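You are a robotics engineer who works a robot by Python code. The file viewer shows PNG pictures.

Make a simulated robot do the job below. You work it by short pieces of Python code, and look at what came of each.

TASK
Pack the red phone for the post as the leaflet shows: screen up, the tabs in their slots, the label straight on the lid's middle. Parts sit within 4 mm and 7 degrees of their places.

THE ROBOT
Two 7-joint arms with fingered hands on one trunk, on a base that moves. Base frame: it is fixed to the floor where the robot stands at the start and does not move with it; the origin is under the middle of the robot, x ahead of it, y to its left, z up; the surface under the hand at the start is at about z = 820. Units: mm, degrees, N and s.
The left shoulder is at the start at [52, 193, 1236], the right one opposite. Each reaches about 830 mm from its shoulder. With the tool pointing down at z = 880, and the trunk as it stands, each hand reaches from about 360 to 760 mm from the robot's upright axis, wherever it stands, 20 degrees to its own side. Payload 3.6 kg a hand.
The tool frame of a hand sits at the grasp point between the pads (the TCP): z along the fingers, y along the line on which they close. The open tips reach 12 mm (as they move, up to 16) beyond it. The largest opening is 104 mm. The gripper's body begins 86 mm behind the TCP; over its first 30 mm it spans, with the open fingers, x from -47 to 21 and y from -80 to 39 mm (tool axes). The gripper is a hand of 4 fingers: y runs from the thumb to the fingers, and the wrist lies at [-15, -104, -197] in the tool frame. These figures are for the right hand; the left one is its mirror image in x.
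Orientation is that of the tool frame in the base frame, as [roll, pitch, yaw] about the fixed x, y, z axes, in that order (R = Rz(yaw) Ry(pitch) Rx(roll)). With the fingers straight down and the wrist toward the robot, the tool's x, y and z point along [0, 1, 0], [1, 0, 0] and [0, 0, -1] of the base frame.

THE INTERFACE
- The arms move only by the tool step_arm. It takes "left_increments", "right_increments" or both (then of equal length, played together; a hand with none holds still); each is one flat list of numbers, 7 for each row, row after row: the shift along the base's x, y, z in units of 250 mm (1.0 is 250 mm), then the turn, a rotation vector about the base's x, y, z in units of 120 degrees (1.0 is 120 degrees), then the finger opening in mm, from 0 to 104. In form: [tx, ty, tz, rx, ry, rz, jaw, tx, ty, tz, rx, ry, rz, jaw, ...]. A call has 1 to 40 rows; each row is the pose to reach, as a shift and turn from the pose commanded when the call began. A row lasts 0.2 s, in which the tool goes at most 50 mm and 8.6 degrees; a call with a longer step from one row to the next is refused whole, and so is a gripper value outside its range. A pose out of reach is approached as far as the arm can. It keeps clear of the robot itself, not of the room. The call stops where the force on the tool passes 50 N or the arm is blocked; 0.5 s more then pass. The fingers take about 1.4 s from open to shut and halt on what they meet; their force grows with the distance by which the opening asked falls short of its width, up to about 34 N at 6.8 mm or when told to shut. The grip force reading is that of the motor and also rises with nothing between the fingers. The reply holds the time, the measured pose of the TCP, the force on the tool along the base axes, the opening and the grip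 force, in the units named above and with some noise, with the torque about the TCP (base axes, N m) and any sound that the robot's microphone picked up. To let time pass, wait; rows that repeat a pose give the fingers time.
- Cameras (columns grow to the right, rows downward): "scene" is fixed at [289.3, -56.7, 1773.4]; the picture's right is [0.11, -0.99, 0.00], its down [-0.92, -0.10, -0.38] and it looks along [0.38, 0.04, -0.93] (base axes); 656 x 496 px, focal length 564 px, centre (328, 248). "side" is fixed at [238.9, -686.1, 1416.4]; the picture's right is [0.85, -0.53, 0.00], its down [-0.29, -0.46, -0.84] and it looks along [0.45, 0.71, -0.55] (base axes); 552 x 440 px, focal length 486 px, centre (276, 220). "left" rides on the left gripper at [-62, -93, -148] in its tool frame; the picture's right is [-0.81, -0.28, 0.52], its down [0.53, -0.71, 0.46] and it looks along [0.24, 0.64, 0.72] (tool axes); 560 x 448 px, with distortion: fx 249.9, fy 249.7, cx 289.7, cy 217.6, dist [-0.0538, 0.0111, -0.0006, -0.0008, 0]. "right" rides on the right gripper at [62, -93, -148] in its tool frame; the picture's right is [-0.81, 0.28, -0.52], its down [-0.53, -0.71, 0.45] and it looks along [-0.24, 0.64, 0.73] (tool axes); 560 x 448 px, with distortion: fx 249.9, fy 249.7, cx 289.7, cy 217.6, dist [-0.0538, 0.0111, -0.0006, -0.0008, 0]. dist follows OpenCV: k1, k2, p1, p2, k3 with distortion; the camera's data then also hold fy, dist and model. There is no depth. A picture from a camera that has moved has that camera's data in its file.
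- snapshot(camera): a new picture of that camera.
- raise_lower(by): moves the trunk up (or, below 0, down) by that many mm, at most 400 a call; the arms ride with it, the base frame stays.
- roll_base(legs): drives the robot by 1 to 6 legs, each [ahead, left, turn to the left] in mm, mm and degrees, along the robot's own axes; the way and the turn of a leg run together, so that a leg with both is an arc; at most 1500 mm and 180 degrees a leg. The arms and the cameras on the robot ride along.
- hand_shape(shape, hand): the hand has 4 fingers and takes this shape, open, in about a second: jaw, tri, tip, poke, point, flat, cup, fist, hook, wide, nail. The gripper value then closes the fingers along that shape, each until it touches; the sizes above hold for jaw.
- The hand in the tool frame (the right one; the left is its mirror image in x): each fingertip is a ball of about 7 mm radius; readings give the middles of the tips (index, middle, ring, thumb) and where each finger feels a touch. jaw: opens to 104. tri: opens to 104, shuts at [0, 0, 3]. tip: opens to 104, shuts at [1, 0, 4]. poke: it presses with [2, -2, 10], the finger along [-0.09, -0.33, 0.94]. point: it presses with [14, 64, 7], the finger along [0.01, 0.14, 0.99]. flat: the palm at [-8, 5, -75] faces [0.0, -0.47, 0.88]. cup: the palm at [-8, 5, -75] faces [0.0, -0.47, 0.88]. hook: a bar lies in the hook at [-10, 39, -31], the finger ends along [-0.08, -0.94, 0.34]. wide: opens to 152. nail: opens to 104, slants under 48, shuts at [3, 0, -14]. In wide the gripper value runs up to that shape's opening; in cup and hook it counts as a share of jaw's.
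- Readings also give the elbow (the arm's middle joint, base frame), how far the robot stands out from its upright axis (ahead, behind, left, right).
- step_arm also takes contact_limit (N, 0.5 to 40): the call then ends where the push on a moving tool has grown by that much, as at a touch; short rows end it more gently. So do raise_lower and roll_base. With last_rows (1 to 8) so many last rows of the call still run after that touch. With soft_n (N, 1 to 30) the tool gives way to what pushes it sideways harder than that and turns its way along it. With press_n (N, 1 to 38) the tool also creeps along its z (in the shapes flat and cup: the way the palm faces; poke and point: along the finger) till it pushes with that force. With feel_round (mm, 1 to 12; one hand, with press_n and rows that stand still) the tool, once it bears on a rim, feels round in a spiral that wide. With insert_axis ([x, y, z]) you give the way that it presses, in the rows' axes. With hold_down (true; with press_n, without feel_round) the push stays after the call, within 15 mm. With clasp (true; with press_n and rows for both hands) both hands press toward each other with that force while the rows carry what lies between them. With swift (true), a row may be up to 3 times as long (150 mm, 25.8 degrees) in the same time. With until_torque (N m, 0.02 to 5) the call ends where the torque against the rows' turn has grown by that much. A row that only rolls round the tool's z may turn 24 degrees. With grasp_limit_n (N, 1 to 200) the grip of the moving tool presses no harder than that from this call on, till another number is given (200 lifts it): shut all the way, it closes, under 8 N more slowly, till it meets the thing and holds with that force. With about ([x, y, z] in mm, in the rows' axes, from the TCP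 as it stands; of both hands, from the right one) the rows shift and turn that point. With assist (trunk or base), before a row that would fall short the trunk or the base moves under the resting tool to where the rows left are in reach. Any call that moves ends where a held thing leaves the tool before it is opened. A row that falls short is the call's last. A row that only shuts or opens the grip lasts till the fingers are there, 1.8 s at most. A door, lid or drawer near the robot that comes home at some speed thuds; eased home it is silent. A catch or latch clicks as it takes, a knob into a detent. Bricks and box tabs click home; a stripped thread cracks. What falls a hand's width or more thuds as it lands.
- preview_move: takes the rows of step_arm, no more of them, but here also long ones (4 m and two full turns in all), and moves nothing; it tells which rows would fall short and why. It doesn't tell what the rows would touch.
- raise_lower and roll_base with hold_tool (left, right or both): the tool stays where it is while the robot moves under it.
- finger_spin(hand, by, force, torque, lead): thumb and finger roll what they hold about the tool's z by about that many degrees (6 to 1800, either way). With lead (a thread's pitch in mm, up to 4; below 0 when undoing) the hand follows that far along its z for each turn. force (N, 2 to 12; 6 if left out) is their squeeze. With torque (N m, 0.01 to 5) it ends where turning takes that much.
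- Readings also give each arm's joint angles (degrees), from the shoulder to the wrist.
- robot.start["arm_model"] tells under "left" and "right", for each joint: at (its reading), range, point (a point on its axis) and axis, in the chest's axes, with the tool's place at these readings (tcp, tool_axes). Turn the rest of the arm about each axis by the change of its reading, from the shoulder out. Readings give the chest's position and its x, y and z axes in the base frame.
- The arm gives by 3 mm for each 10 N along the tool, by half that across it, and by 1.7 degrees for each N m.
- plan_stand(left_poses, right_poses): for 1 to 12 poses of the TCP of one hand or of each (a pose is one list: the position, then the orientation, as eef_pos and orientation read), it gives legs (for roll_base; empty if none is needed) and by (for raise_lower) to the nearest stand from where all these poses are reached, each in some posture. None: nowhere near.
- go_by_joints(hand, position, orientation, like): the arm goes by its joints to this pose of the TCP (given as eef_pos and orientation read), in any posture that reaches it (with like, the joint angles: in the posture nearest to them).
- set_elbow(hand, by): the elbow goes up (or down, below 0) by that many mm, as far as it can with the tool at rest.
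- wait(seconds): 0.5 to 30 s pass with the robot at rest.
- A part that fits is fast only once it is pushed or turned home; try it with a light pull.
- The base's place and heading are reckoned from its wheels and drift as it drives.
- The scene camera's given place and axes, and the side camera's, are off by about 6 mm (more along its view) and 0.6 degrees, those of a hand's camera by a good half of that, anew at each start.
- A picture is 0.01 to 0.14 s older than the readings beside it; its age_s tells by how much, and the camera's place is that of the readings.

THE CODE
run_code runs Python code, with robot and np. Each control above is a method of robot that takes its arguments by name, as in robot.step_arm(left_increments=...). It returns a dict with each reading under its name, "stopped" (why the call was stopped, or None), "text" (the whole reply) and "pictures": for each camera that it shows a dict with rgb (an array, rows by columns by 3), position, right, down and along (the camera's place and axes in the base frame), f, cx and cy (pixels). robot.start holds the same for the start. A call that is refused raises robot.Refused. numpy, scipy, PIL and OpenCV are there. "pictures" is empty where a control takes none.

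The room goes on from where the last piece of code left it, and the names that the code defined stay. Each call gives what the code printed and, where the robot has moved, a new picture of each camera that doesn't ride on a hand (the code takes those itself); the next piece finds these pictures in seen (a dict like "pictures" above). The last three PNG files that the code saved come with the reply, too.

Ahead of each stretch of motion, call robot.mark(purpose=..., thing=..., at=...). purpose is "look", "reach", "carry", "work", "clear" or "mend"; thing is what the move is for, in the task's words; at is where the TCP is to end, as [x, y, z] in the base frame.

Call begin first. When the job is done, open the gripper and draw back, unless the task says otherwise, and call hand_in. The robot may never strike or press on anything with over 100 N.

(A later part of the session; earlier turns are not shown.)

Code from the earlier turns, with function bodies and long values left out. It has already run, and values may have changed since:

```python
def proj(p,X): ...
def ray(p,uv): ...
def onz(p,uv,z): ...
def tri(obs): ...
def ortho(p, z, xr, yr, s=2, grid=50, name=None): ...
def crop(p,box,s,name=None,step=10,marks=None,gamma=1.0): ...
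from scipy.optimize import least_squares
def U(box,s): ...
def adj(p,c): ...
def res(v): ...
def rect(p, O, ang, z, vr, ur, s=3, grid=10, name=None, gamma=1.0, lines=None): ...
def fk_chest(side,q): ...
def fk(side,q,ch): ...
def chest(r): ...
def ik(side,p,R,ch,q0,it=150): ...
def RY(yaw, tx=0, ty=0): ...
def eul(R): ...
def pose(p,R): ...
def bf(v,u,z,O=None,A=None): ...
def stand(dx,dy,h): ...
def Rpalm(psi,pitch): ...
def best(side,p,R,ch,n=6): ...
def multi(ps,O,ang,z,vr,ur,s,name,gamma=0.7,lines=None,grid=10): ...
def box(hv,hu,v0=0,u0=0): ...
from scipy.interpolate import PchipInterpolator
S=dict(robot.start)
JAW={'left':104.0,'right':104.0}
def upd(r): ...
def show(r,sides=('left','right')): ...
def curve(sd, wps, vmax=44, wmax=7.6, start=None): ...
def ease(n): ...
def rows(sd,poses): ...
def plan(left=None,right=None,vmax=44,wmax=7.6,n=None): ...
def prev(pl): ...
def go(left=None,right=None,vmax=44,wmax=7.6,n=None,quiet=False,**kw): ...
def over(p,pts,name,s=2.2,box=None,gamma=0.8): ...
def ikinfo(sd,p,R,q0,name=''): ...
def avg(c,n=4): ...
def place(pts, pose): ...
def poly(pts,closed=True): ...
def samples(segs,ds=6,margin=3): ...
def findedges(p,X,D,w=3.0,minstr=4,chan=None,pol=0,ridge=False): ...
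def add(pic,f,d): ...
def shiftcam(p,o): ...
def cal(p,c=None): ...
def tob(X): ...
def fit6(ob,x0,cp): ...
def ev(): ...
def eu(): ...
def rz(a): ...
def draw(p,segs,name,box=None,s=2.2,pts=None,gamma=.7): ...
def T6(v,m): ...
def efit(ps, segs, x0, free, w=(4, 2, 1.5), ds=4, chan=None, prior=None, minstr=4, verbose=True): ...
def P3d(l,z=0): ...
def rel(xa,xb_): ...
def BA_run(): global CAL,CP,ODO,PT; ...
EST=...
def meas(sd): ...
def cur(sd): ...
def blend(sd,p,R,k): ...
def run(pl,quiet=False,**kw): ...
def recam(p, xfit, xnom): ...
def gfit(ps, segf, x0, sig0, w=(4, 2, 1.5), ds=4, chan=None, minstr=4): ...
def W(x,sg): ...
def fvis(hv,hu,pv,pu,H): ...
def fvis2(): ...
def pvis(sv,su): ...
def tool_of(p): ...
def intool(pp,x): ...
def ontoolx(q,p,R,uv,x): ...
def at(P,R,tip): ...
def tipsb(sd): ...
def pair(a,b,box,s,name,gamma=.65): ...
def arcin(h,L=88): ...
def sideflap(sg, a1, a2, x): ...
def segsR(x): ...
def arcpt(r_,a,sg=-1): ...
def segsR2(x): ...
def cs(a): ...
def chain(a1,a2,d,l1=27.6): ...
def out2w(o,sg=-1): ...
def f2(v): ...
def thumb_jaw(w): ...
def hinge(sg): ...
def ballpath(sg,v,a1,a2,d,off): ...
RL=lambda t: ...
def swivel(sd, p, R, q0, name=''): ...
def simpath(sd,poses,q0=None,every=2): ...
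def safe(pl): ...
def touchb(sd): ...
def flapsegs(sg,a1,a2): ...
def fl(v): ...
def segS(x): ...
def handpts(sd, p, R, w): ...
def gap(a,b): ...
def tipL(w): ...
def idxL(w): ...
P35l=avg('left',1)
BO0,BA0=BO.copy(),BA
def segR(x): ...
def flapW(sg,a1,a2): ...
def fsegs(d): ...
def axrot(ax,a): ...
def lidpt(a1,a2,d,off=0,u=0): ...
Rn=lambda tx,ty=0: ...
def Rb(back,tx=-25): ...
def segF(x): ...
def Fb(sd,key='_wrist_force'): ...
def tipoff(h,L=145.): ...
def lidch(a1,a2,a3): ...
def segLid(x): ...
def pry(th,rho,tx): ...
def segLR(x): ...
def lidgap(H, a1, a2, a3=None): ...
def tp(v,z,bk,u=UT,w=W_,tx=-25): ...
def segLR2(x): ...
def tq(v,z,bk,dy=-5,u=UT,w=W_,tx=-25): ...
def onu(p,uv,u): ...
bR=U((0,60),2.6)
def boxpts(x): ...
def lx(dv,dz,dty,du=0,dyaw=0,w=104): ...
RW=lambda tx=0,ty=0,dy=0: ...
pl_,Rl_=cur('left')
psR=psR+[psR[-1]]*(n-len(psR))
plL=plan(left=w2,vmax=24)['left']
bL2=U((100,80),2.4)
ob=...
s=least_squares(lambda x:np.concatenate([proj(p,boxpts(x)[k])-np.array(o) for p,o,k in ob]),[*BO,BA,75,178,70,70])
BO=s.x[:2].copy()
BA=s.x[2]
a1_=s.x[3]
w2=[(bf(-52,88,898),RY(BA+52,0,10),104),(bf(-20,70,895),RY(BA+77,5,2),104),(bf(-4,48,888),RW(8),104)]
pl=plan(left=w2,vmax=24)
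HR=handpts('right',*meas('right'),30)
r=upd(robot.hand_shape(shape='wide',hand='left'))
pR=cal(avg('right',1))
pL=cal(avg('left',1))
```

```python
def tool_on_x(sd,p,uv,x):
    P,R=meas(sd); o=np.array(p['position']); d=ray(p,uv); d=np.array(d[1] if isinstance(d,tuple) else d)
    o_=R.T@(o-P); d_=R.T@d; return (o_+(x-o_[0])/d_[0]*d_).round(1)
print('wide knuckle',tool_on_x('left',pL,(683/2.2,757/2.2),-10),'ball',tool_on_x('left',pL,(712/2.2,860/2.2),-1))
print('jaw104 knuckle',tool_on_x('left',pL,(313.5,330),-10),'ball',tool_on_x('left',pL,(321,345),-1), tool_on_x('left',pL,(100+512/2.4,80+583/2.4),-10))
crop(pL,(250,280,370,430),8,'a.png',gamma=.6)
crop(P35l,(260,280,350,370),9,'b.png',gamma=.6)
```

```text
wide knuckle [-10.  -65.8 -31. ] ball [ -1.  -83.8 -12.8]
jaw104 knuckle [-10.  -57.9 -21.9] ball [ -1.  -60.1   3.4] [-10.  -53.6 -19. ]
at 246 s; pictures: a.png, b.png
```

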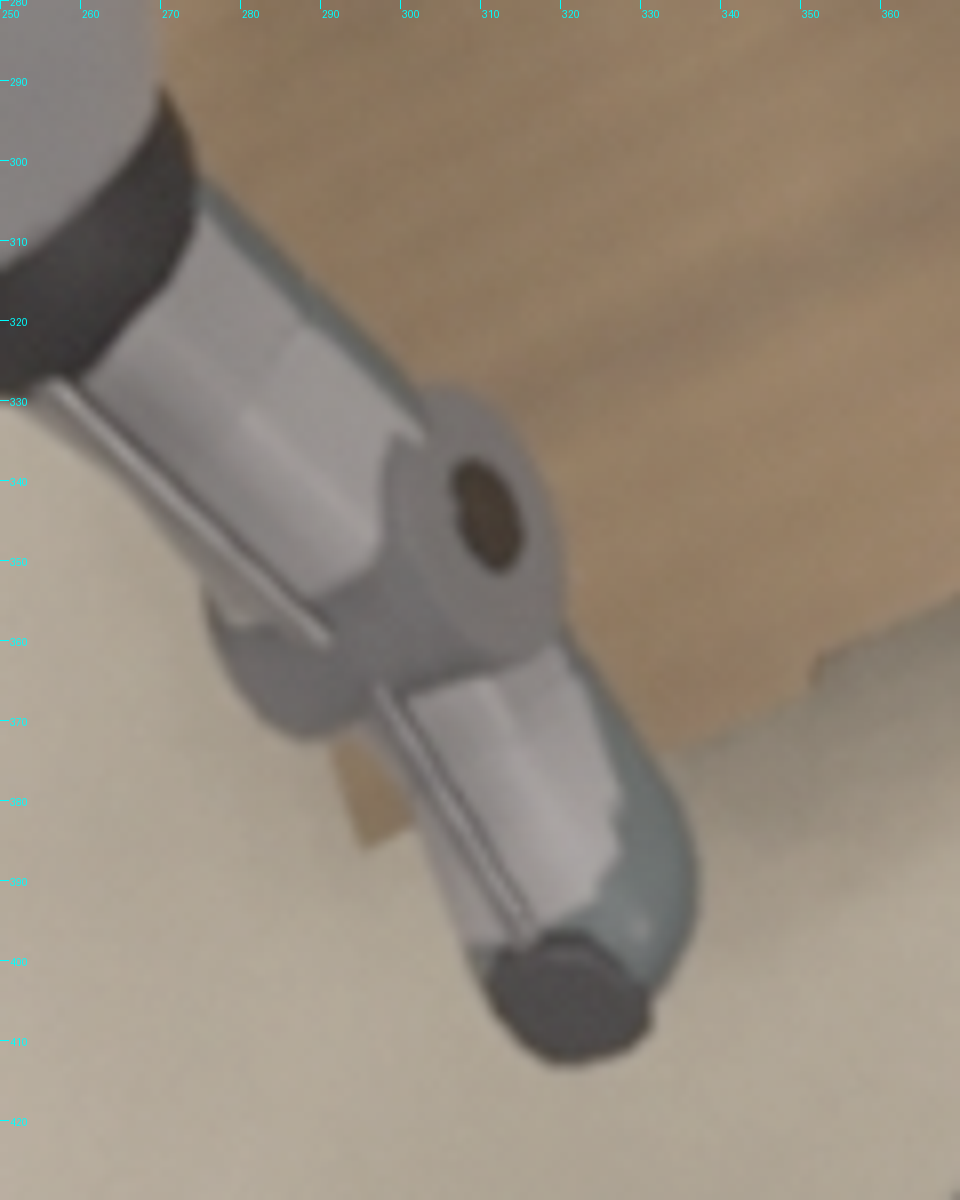

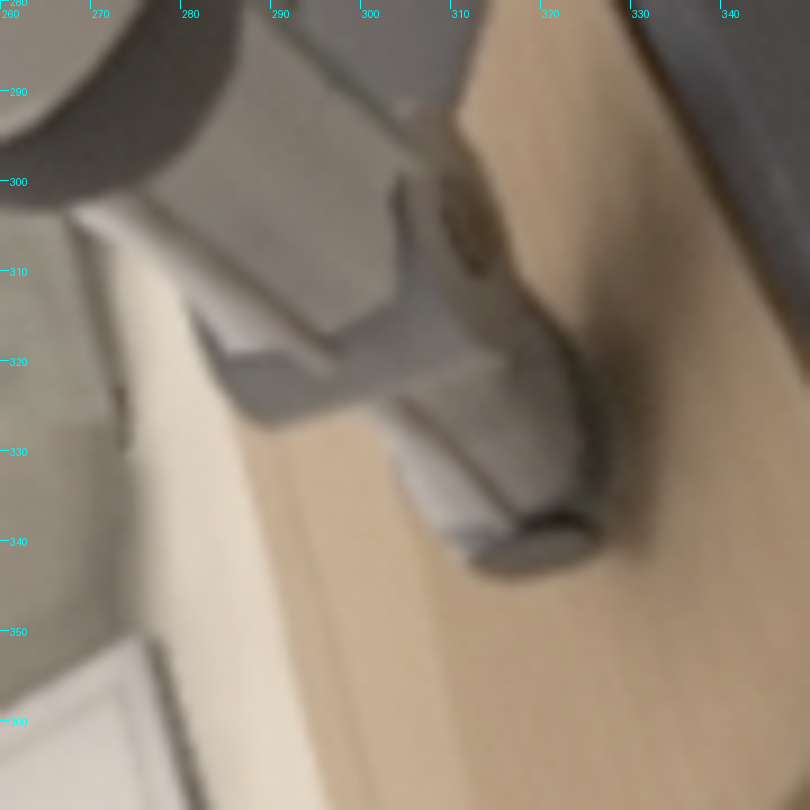

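```python
zt=PchipInterpolator([96,104,116,128,140,152],[3,2.5,0,-3.6,-8.4,-14.4])
UL=48
def strad(tv,tz,fv,fz,u=UL,dw=0):
    L=np.hypot(fv-tv,fz-tz); w=L-13; tx=np.degrees(np.arctan2(tz-fz,fv-tv)); R=RW(tx)
    return (at(bf(tv,u,tz),R,np.array([-.5,-L/2,float(zt(w))])),R,min(152,w+dw))
HR=handpts('right',*meas('right'),30)
wp=[strad(-79,888,71,870),strad(-76.5,866,65,852)]
pl=plan(left=wp,vmax=14); print([gap(handpts('left',*x_),HR)[0] for x_ in pl['left']])
robot.mark(purpose='work',thing='front wall of the box',at=[float(v) for v in strad(-58.5,833.3,58,846)[0]])
r=run(safe(pl),grasp_limit_n=22); tipsb('left'); print(float(zt(wp[-1][2])),wp[-1][2])
```

```text
[np.float64(47.9), np.float64(43.8), np.float64(37.7), np.float64(35.1)]
left elbow y max 132 err 0.001 q end [ 35.  11. -46. 119.   3. -93.  29.]
t 247.3 stopped None
  left [575.7, -119.5, 855.8] [-174.2, -0.1, 69.5] F [-0.4, -0.2, 0.4] M [-0.02, 0.01, 0.03] w 129.0 0.0 
     q [37.6, 12.8, -48.2, 119.3, 5.2, -93.1, 32.3] elb [350.6, 140.3, 944.8] tips [[-6.2, 71.7, -5.8], [11.3, 72.3, -4.2], [28.5, 72.1, -7.8], [0.1, -72.5, -6.7]]
  > right_touch: [-, -, -, [2.8, -25.7, 12.3]]
  > left joints allow a turn about the tool's z of: [230.0, -60.0]
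  > stops so far: 1
left thumb [-77.4  49.7 869.8] index [ 65.9  43.3 854.3]
-4.01641139441282 129.1908928166639
at 247 s; pictures: scene, side
```

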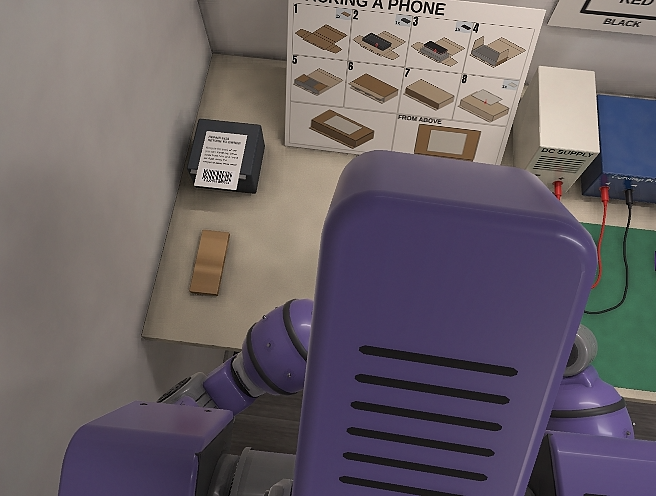

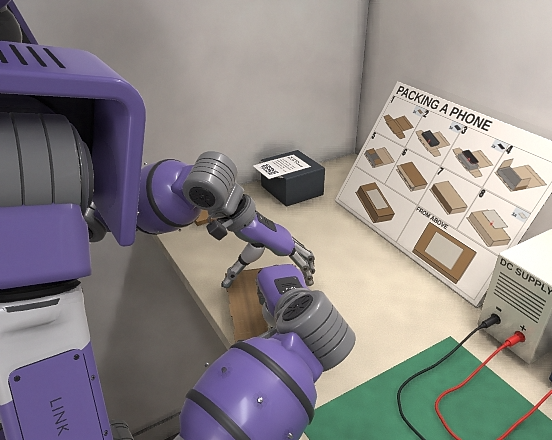

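```python
zt=lambda w: min(2.8,-14.3+(151-w)*0.355)
def strad(tv,tz,fv,fz,u=UL,dw=0):
    L=np.hypot(fv-tv,fz-tz); w=L-14.5; tx=np.degrees(np.arctan2(tz-fz,fv-tv)); R=RW(tx)
    return (at(bf(tv,u,tz),R,np.array([0,-L/2,zt(w)])),R,min(152,w+dw))
ps=[strad(*a) for a in((-75.5,863,65,850),(-75,857,64,847.5),(-75,851,63.5,846),(-74,845,63,845.5),(-71.5,840,62.5,845.5),(-68,837,62,845.5))]
r=run(safe({'left':ps})); tipsb('left'); touchb('left'); tipsb('right'); print(Fb('left'),Fb('right'))
pR=cal(avg('right',1)); pL=cal(avg('left',1))
crop(pR,(120,100,400,420),3.4,'a.png',gamma=.65,step=20); crop(pL,(200,100,560,448),3,'b.png',gamma=.65,step=20)
```

```text
left elbow y max 163 err 0.001 q end [ 32.  17. -51. 121.  -4. -80.  35.]
t 249.0 stopped None
  left [577.5, -123.6, 842.3] [176.2, 0.0, 69.4] F [-0.3, 0.0, 7.2] M [0.05, 0.11, 0.02] w 116.5 14.1 
     q [32.3, 16.5, -50.6, 120.9, -3.4, -80.6, 35.0] elb [324.2, 160.2, 940.8] tips [[-6.5, 59.4, 0.3], [10.7, 60.3, 0.9], [26.9, 61.4, -1.2], [-0.6, -54.7, 0.9]]
  > left_touch: [[-5.7, 54.6, -5.7], [10.0, 54.8, -0.1], [26.8, 55.1, -3.2], [-0.3, -50.0, 2.1]]
  > left joints allow a turn about the tool's z of: [240.0, -60.0]
  > heard: click, click, click
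  > stops so far: 1
left thumb [-57.4  45.9 837.8] index [ 56.4  39.7 845.9]
touch [ 51.2  40.5 851.6]
touch [ 51.8  56.2 846. ]
touch [ 52.   73.  849.1]
touch [-52.6  46.2 836.9]
right thumb [-22.3 -61.3 862.7] index [-29.6 -19.9 880.4]
[-0.3 -0.1  7.2] [-0.5  0.3  0.4]
at 249 s; pictures: scene, side, a.png, b.png
```

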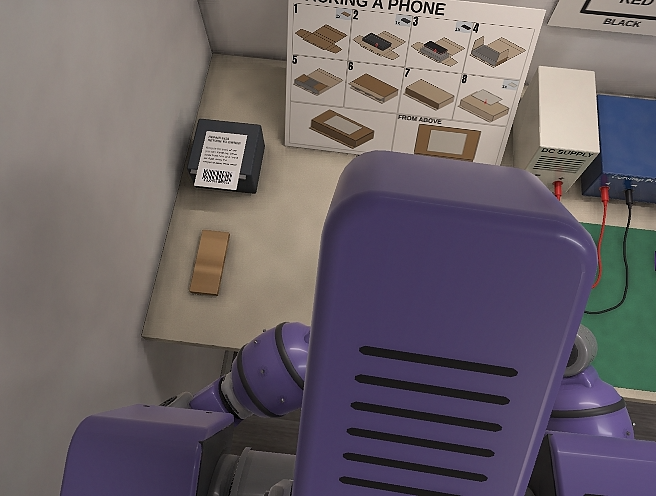

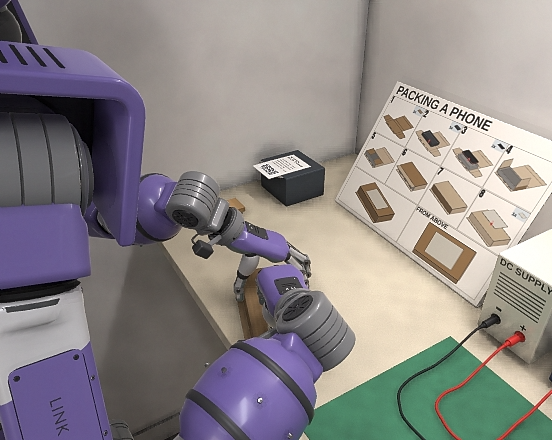

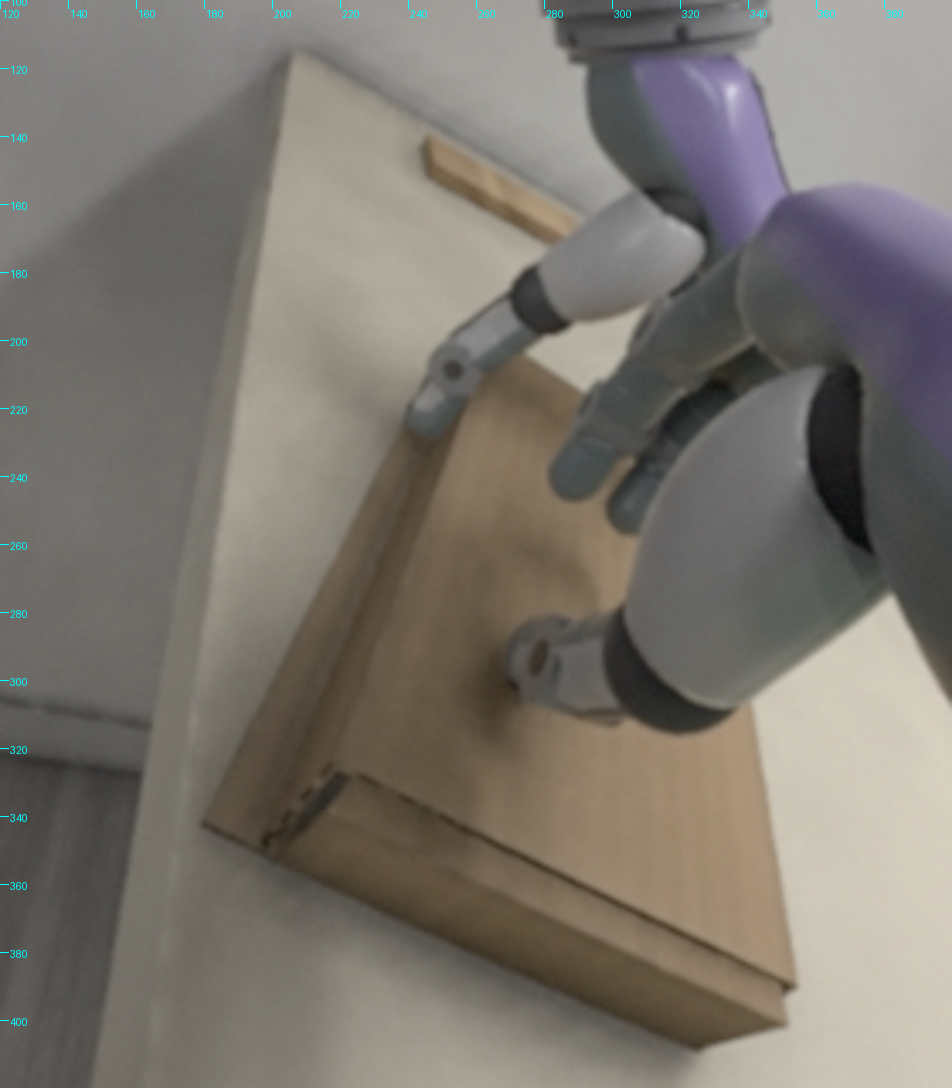

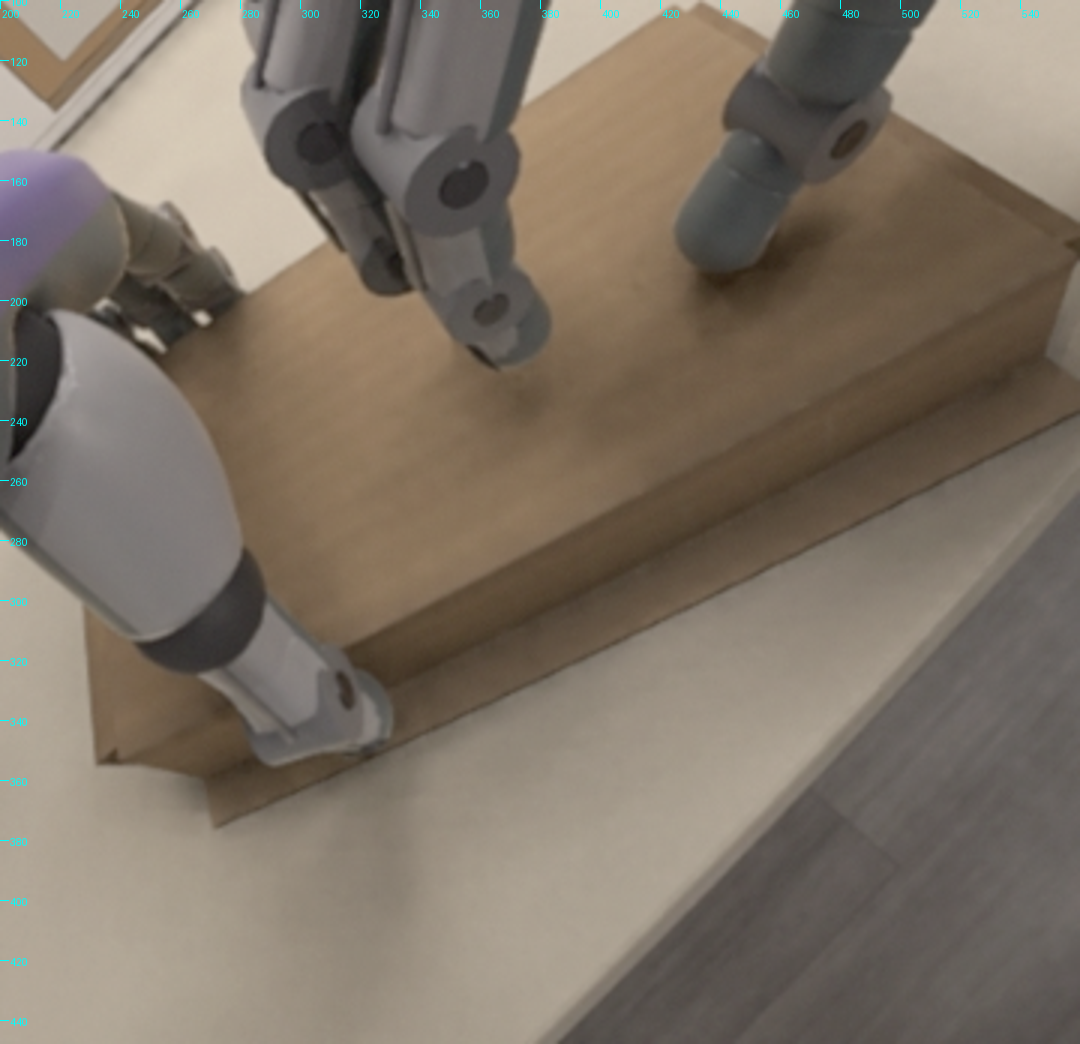

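```python
print(S['stands out'])
bR2=U((120,100),3.4); bL3=U((200,100),3)
ob=[(pR,bR2(202,823),'lipR'),(pR,bR2(699,1049),'hbR'),(pR,bR2(797,986),'kinkR'),(pR,bR2(788,1023),'kbR'),(pL,bL3(216,828),'lipL'),(pL,bL3(97,765),'kfL')]
s=least_squares(lambda x:np.concatenate([proj(p,boxpts([*x[:3],90,180,*x[3:]])[k])-np.array(o) for p,o,k in ob]),[*BO,BA,75,70]); print(s.x.round(1),s.fun.round(1)); print(tob([*s.x[:2],0]))
BO=s.x[:2].copy(); BA=s.x[2]
wp=[tq(-20,868,0,0,-68,34),tq(-10,866,0,0,-103,46),tq(-3,853,0,0,-114,52),tq(0,843,0,0,-112,54)]
robot.mark(purpose='work',thing='right side wall of the box',at=[float(v) for v in tq(0,843,0,0,-101,54)[0]])
r=run(plan(right=wp,vmax=18),quiet=True); tipsb('right')
r=run({'right':[tq(0,843,0,0,u_,54) for u_ in(-108,-105,-102.5,-100.5,-99)]},contact_limit=5); tipsb('right'); touchb('right'); print(Fb('right'),Fb('left'))
pR=cal(avg('right',1)); crop(pR,(120,100,400,420),3.4,'a.png',gamma=.65,step=20)
```

```text
[464.0, 260.0, 329.0, 406.0]
[ 564.  -168.7  -20.5   78.2   74.4] [-0.3  0.7 -0.4  0.7  0.6  0.5  0.3 -0.  -2.4  1.1  0.1  0.1]
[ 0.23286389 -0.56281905  0.        ]
right thumb [-14.  -91.2 864.1] index [-21.  -33.3 890.9]
t 251.4 stopped stopped in row 1 (right hand): the force on the tool changed by as much as was asked; the commanded pose now lies on the row's line, as far along as the tool got
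  right [528.7, -226.9, 878.4] [154.9, -0.3, 159.7] F [-0.5, 0.1, 3.6] M [-0.09, 0.05, -0.02] w 53.1 0.1 
     q [5.6, 29.5, 3.9, 121.8, 83.0, -69.6, -60.5] elb [199.9, -445.7, 969.4] tips [[5.8, 33.0, 5.0], [-10.7, 34.5, 4.2], [-27.2, 34.9, 0.3], [-0.2, -34.0, 3.6]]
  > right_touch: [-, -, -, [4.6, -38.3, 12.5]]
  > right joints allow a turn about the tool's z of: [70.0, -240.0]
  > stops so far: 1
  > stopped in row 1 (right hand): the force on the tool changed by as much as was asked; the commanded pose now lies on the row's line, as far along as the tool got
right thumb [-12.5 -96.2 860.7] index [-18.5 -34.9 887.9]
touch [-17.3 -96.3 850.9]
[-0.5 -0.1  3.6] [0.1 0.4 1.2]
at 251 s; pictures: scene, side, a.png
```

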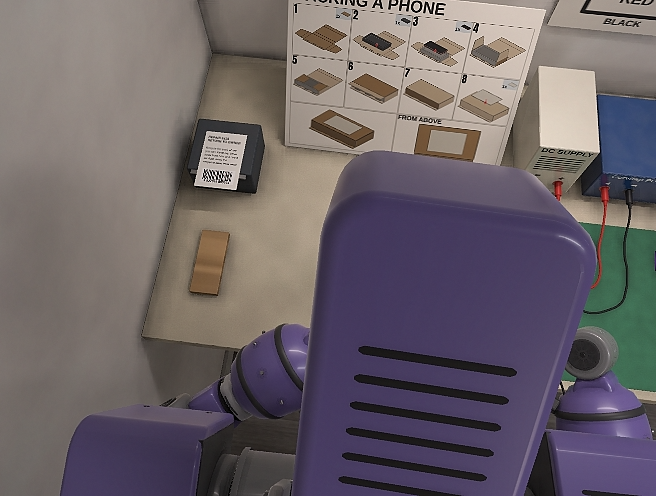

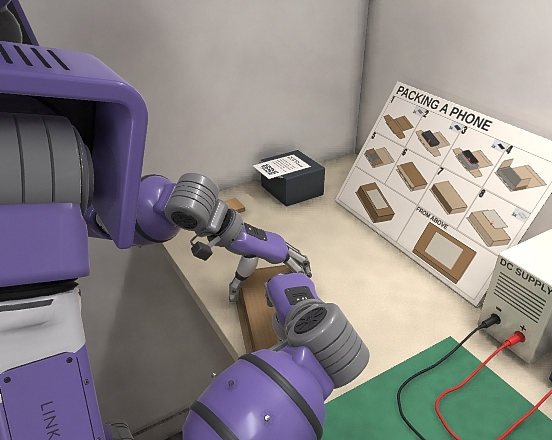

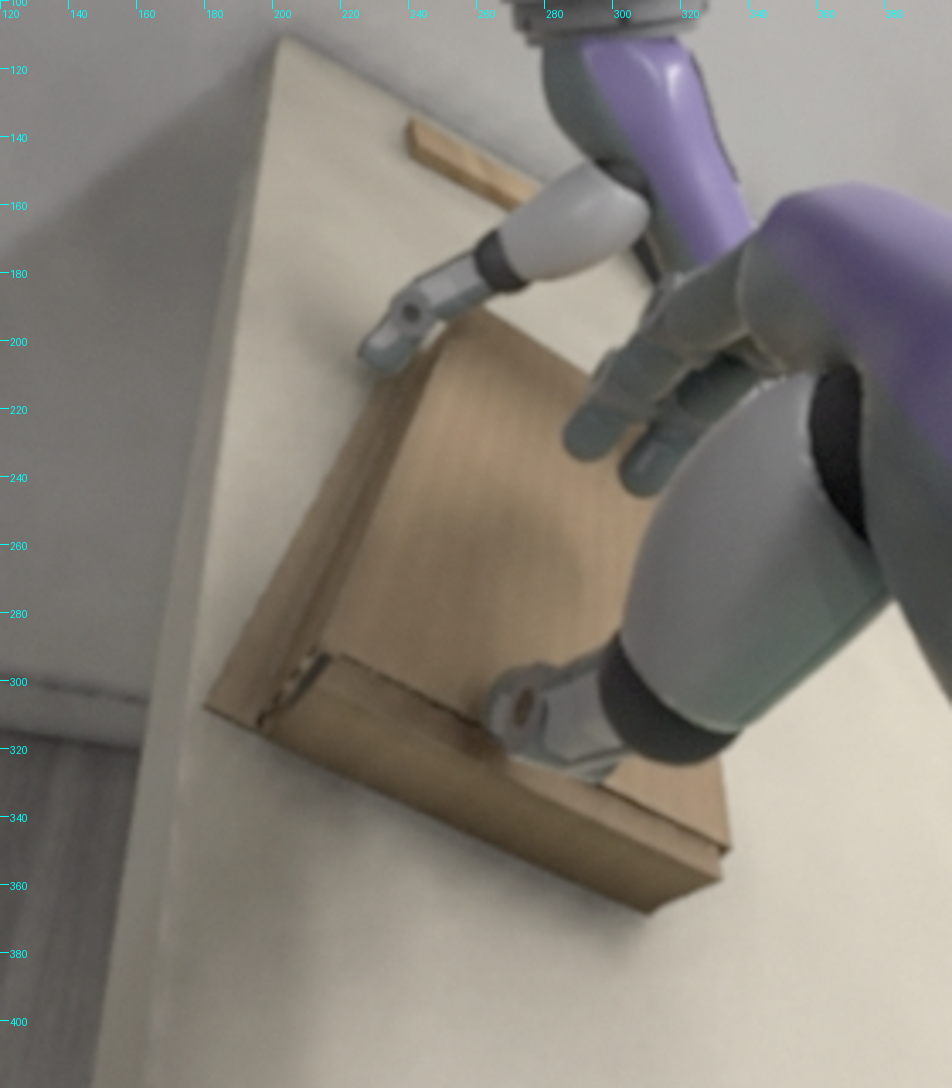

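```python
print({k:v for k,v in S.items() if k.startswith('stopped in') or 'left' in k and ('grip' in k or 'grasp' in k or 'tips' in k or 'touch' in k)})
tipsb('left')
pl_,Rl_=meas('left'); EST['left']=(pl_,Rl_)
RP=RW(0,0)
def lp(v,u,z,w,R=RP): return (at(bf(v,u,z),R,np.array([-6,0,3.])),R,w)   # index side
wl=[(pl_+2.5*ev()*0+[0,0,2],Rl_,130),(pl_+45*eu()+[0,0,2],RW(-2),130),lp(0,117,845,118),lp(0,119,844,70),lp(0,116,843,44)]
wr=[tq(-10,866,0,0,-104,54),tq(-4,856,0,0,-115,54),tq(0,843,0,0,-113,54)]
pl=plan(left=wl,right=wr,vmax=22)
o=simpath('left',pl['left'],every=2); prev(pl); print([round(x_[2]) for x_ in pl['left']],[tob(x_[0])[1].round() for x_ in pl['left']])
```

```text
{'left_grip_width': 115.8, 'left_grasp_force': 0.2, 'left_fingertips': [[-5.8, 63.7, 0.0], [10.7, 64.7, 0.7], [27.4, 65.1, -3.7], [-0.9, -64.7, -2.1]], 'left_touch': [[-5.7, 54.6, -5.7], [10.0, 54.8, -0.1], [26.8, 55.1, -3.2], [-0.3, -50.0, 2.1]], 'stopped in row 5 (left hand)': "the force on the tool changed by as much as was asked; the commanded pose now lies on the row's line, as far along as the tool got", 'stopped in row 3 (left hand)': "the force on the tool changed by as much as was asked; the commanded pose now lies on the row's line, as far along as the tool got", 'stopped in row 4 (right hand)': "the force on the tool changed by as much as was asked; the commanded pose now lies on the row's line, as far along as the tool got", 'stopped in row 7 (left hand)': "the force on the tool changed by as much as was asked; the commanded pose now lies on the row's line, as far along as the tool got", 'stopped in row 2 (left hand)': "the force on the tool changed by as much as was asked (hand on the other arm); the commanded pose now lies on the row's line, as far along as the tool got", 'stopped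 in row 5 (right hand)': "the force on the tool changed by as much as was asked; the commanded pose now lies on the row's line, as far along as the tool got", 'stopped in row 4 (left hand)': 'the held thing left the tool; the commanded pose is now the measured one', 'stopped in row 1 (right hand)': "the force on the tool changed by as much as was asked; the commanded pose now lies on the row's line, as far along as the tool got"}
left thumb [-70.   46.  836.5] index [ 58.2  41.4 842.9]
    0 [ 32.  16. -51. 121.  -4. -80.  35.] 0.0 [319. 162. 941.]
    2 [ 33.  21. -47. 122.   2. -80.  33.] 0.0 [323. 185. 948.]
    4 [ 35.  25. -42. 121.  11. -80.  31.] 0.0 [336. 209. 960.]
    6 [ 35.  25. -42. 121.  11. -80.  30.] 0.0 [336. 210. 961.]
    8 [ 35.  25. -42. 121.  11. -80.  30.] 0.0 [336. 210. 961.]
    10 [ 35.  25. -42. 121.  11. -80.  30.] 0.0 [336. 208. 960.]
rows {'left': 11, 'right': 11} every row is in reach
left fingertips at the last pose, as now bent (base frame): [[667.0, -82.0, 847.0], [673.0, -66.0, 846.0], [679.0, -51.0, 850.0], [548.0, -31.0, 849.0]]
right fingertips at the last pose, as now bent (base frame): [[541.0, -214.0, 869.0], [557.0, -220.0, 870.0], [571.0, -226.0, 874.0], [525.0, -274.0, 842.0]]
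[124, 130, 130, 127, 120, 105, 91, 76, 61, 50, 44] [np.float64(47.0), np.float64(59.0), np.float64(81.0), np.float64(102.0), np.float64(122.0), np.float64(124.0), np.float64(125.0), np.float64(125.0), np.float64(125.0), np.float64(123.0), np.float64(122.0)]
at 251 s; pictures: scene, side
```

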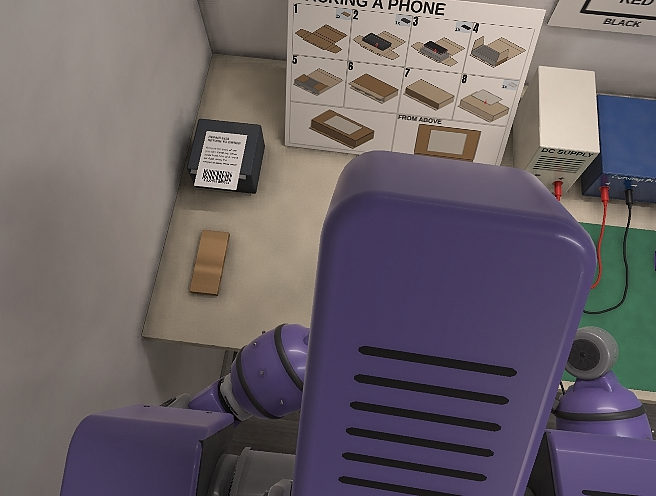

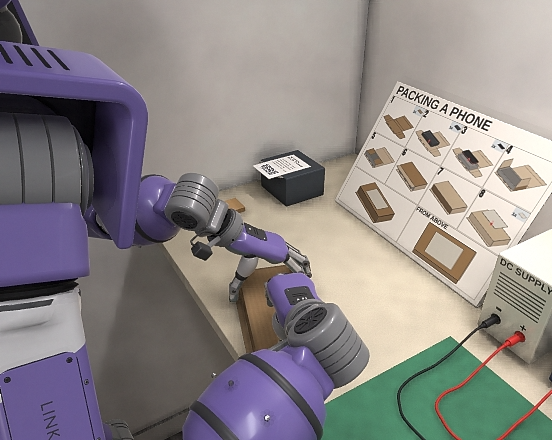

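```python
def lt(v,u,z,w,dy,ty): R=RW(0,ty,dy); return (at(bf(v,u,z),R,np.array([0,0,3.])),R,w)
print((rz(-BA)@RW(0,10)[:,2]).round(2))
wl=[(pl_+[0,0,2],Rl_,130),lt(0,85,841,130,0,8),lt(0,119,843,122,2,12),lt(0,121,843,75,9,12),lt(0,118,843,40,14,12)]
pl=plan(left=wl,right=wr,vmax=22)
o=simpath('left',pl['left'],every=2)
for x_ in pl['left']:
    w=x_[2]; z_=zt(w); print(round(w),tob(x_[0]+x_[1]@[0,-w/2-7,z_]).round(),tob(x_[0]+x_[1]@[-6,w/2+7,z_]).round(),tob(x_[0]+x_[1]@[28,w/2+7,z_-3]).round())
```

```text
[ 0.    0.17 -0.98]
    0 [ 32.  16. -51. 121.  -4. -80.  35.] 0.0 [319. 162. 941.]
    2 [ 36.  17. -51. 120.  -3. -86.  32.] 0.0 [337. 163. 946.]
    4 [ 37.  20. -49. 120.  -3. -89.  30.] 0.0 [344. 179. 953.]
    6 [ 37.  18. -49. 119.  -6. -91.  32.] 0.0 [344. 172. 951.]
    8 [ 37.  17. -49. 118.  -9. -93.  35.] 0.0 [344. 163. 948.]
    10 [ 36.  15. -49. 118. -12. -95.  37.] 0.0 [343. 154. 946.]
    11 [ 36.  14. -49. 117. -12. -96.  37.] 0.0 [343. 151. 946.]
123 [-74.  47. 840.] [ 63.  41. 849.] [ 63.  75. 852.]
130 [-76.  54. 846.] [ 68.  48. 852.] [ 67.  82. 856.]
130 [-73.  74. 849.] [ 71.  68. 851.] [ 71. 101. 857.]
128 [-71.  93. 851.] [ 71.  88. 850.] [ 71. 121. 858.]
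124 [-69. 112. 850.] [ 69. 110. 849.] [ 68. 142. 859.]
111 [-62. 115. 846.] [ 63. 117. 845.] [ 61. 150. 855.]
97 [-55. 115. 843.] [ 56. 120. 842.] [ 53. 153. 852.]
84 [-48. 114. 843.] [ 49. 122. 842.] [ 45. 154. 852.]
70 [-41. 114. 843.] [ 42. 122. 842.] [ 37. 154. 852.]
56 [-34. 113. 843.] [ 36. 121. 842.] [ 29. 153. 852.]
45 [-29. 112. 843.] [ 30. 120. 842.] [ 23. 152. 852.]
40 [-26. 111. 843.] [ 28. 119. 842.] [ 20. 150. 852.]
at 251 s; pictures: none, as the robot has not moved
```

```python
wl=[(pl_+[0,0,2],Rl_,130),lt(0,85,841,130,0,8),lt(0,119,843,122,2,11),lt(0,121,844,70,6,9),lt(0,117,844,14,8,3)]
pl=plan(left=wl,right=wr,vmax=22)
robot.mark(purpose='reach',thing='side walls of the box',at=[float(v) for v in wl[-1][0]])
r=run(safe(pl)); tipsb('left'); tipsb('right'); print(Fb('left'),Fb('right'))
pR=cal(avg('right',1)); pL=cal(avg('left',1))
crop(pR,(100,60,400,420),3,'a.png',gamma=.65,step=20); crop(pL,(200,100,560,448),3,'b.png',gamma=.65,step=20)
```

```text
left elbow y max 181 err 0.0 q end [ 34.  19. -44. 121.  -0. -87.  35.]
t 254.9 stopped None
  left [606.2, -58.3, 848.0] [179.9, -3.2, 77.4] F [0.0, -0.6, -0.4] M [-0.03, -0.03, 0.01] w 14.3 0.1 
     q [33.9, 19.3, -43.2, 121.0, -0.2, -86.9, 34.4] elb [330.2, 176.7, 948.9] tips [[-5.3, 13.6, 4.2], [10.8, 14.4, 3.9], [27.4, 15.9, 0.3], [0.1, -13.2, 2.8]]
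  right [536.2, -245.4, 858.0] [154.7, 0.0, 159.4] F [0.0, 0.5, 0.3] M [0.0, 0.01, -0.01] w 54.1 0.0 
     q [5.4, 29.8, 5.1, 116.4, 85.8, -69.5, -66.6] elb [199.4, -451.4, 972.1] tips [[5.8, 33.0, 5.0], [-10.7, 34.5, 4.2], [-27.2, 34.9, 0.3], [0.1, -34.8, 2.8]]
  > left joints allow a turn about the tool's z of: [240.0, -80.0]
  > right joints allow a turn about the tool's z of: [70.0, -230.0]
  > stops so far: 1
left thumb [-12.3 116.6 845.2] index [ 15.  115.  843.5]
right thumb [ 7.000e-01 -1.119e+02  8.406e+02] index [ -4.9 -49.7 867.6]
[ 0.2 -0.6 -0.4] [-0.2  0.5  0.3]
at 255 s; pictures: scene, side, a.png, b.png
```

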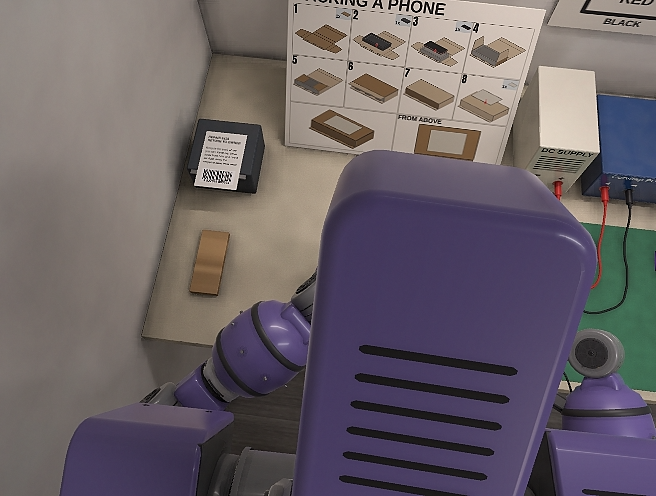

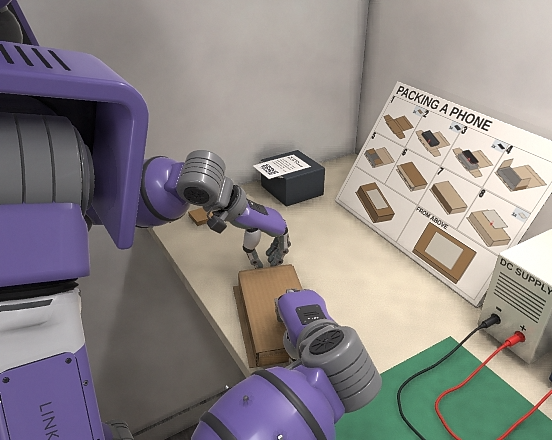

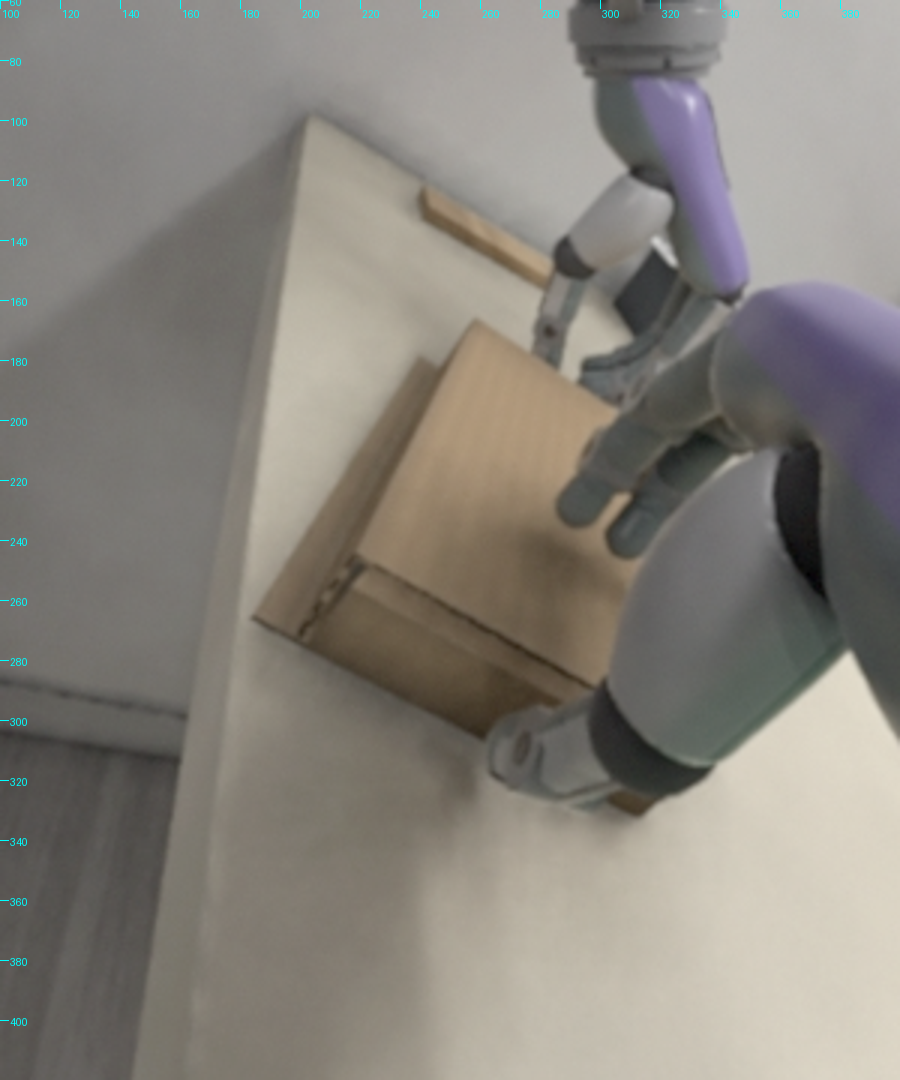

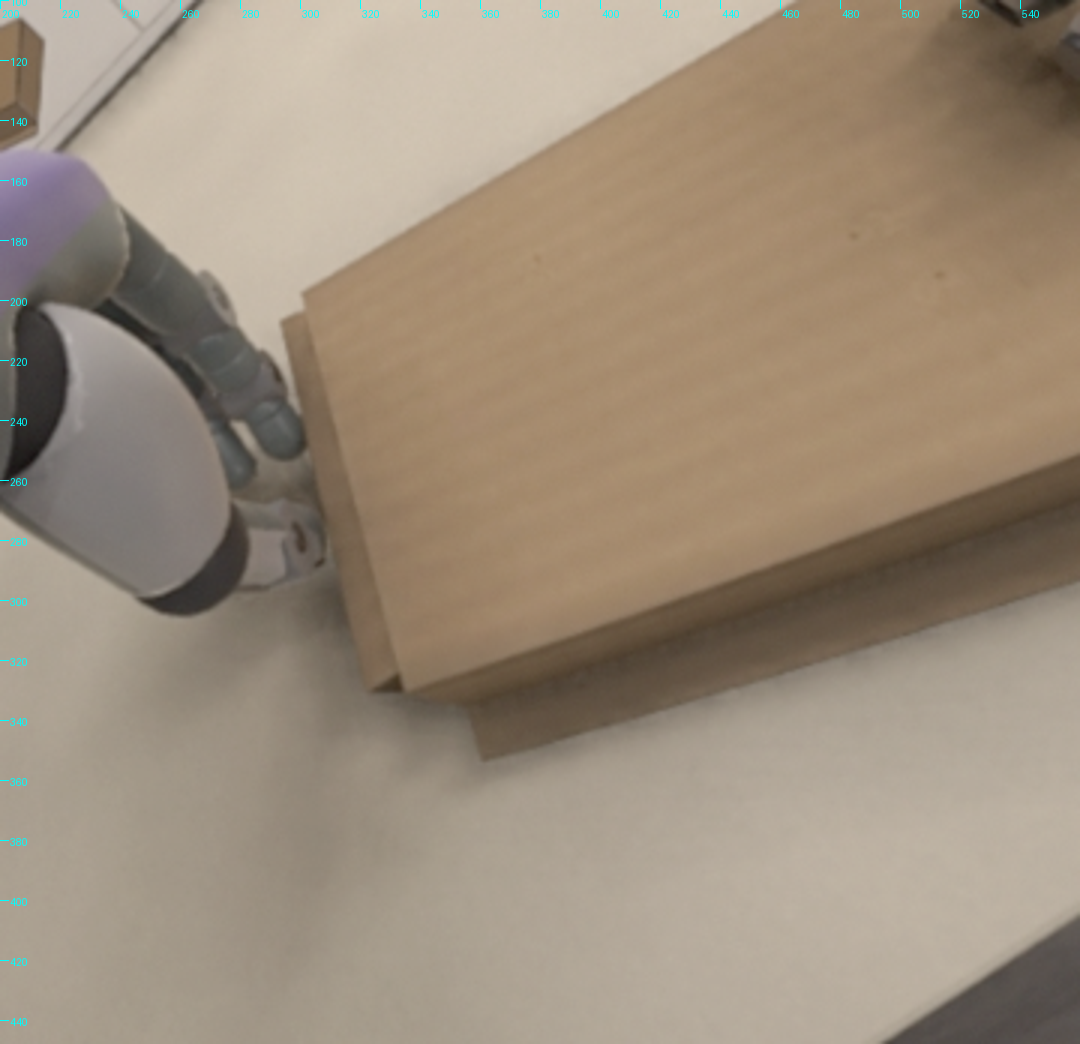

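```python
psL=[lt(-1,u_,844,14,8,ty) for u_,ty in((113.5,1),(110,0),(107.5,-1),(105.5,-2),(104,-2),(102.5,-2),(101.5,-2))]
psR=[tq(0,843,0,0,u_,54) for u_ in(-109.5,-106.5,-104,-102,-100.5,-99,-98)]
robot.mark(purpose='work',thing='side walls of the box',at=[float(v) for v in psL[-1][0]])
r=run(safe({'left':psL,'right':psR}),contact_limit=6); tipsb('left'); touchb('left'); tipsb('right'); touchb('right'); print(Fb('left'),Fb('right'))
pR=cal(avg('right',1)); pL=cal(avg('left',1))
crop(pR,(100,60,400,420),3,'a.png',gamma=.65,step=20); crop(pL,(200,100,560,448),3,'b.png',gamma=.65,step=20)
```

```text
left elbow y max 180 err 0.001 q end [ 32.  19. -42. 121.   2. -84.  36.]
t 256.9 stopped None
  left [600.2, -72.0, 847.3] [179.8, 1.8, 77.6] F [1.8, 4.4, 0.4] M [0.0, -0.02, 0.03] w 14.1 0.0 
     q [32.6, 19.3, -42.3, 121.5, 2.7, -84.3, 36.5] elb [323.5, 179.7, 947.3] tips [[-5.3, 13.6, 4.2], [10.8, 14.4, 3.9], [27.4, 15.9, 0.3], [-0.1, -14.9, 3.0]]
  right [541.0, -233.9, 859.5] [155.2, 0.0, 159.3] F [-2.0, -4.4, 1.9] M [-0.15, 0.06, 0.02] w 56.6 0.0 
     q [6.9, 29.1, 3.0, 117.1, 83.4, -68.9, -64.3] elb [206.2, -443.8, 965.6] tips [[5.8, 33.0, 5.0], [-10.7, 34.5, 4.2], [-27.2, 34.9, 0.3], [1.0, -37.1, 3.4]]
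  > left_touch: [[-10.3, 15.2, 0.8], -, -, [-6.0, -18.5, -3.8]]
  > right_touch: [-, -, -, [-0.1, -32.0, 6.3]]
  > left joints allow a turn about the tool's z of: [240.0, -70.0]
  > right joints allow a turn about the tool's z of: [70.0, -230.0]
  > stops so far: 1
left thumb [-14.7 100.9 844.3] index [ 14.3  99.7 843.3]
touch [ 16.5  95.1 846.9]
touch [-17.5  94.8 851.2]
right thumb [ 2.000e-01 -1.014e+02  8.409e+02] index [ -4.4 -37.1 868.8]
touch [  1.3 -95.6 840.4]
[0.1 4.8 0.4] [-0.3 -4.8  1.9]
at 257 s; pictures: scene, side, a.png, b.png
```

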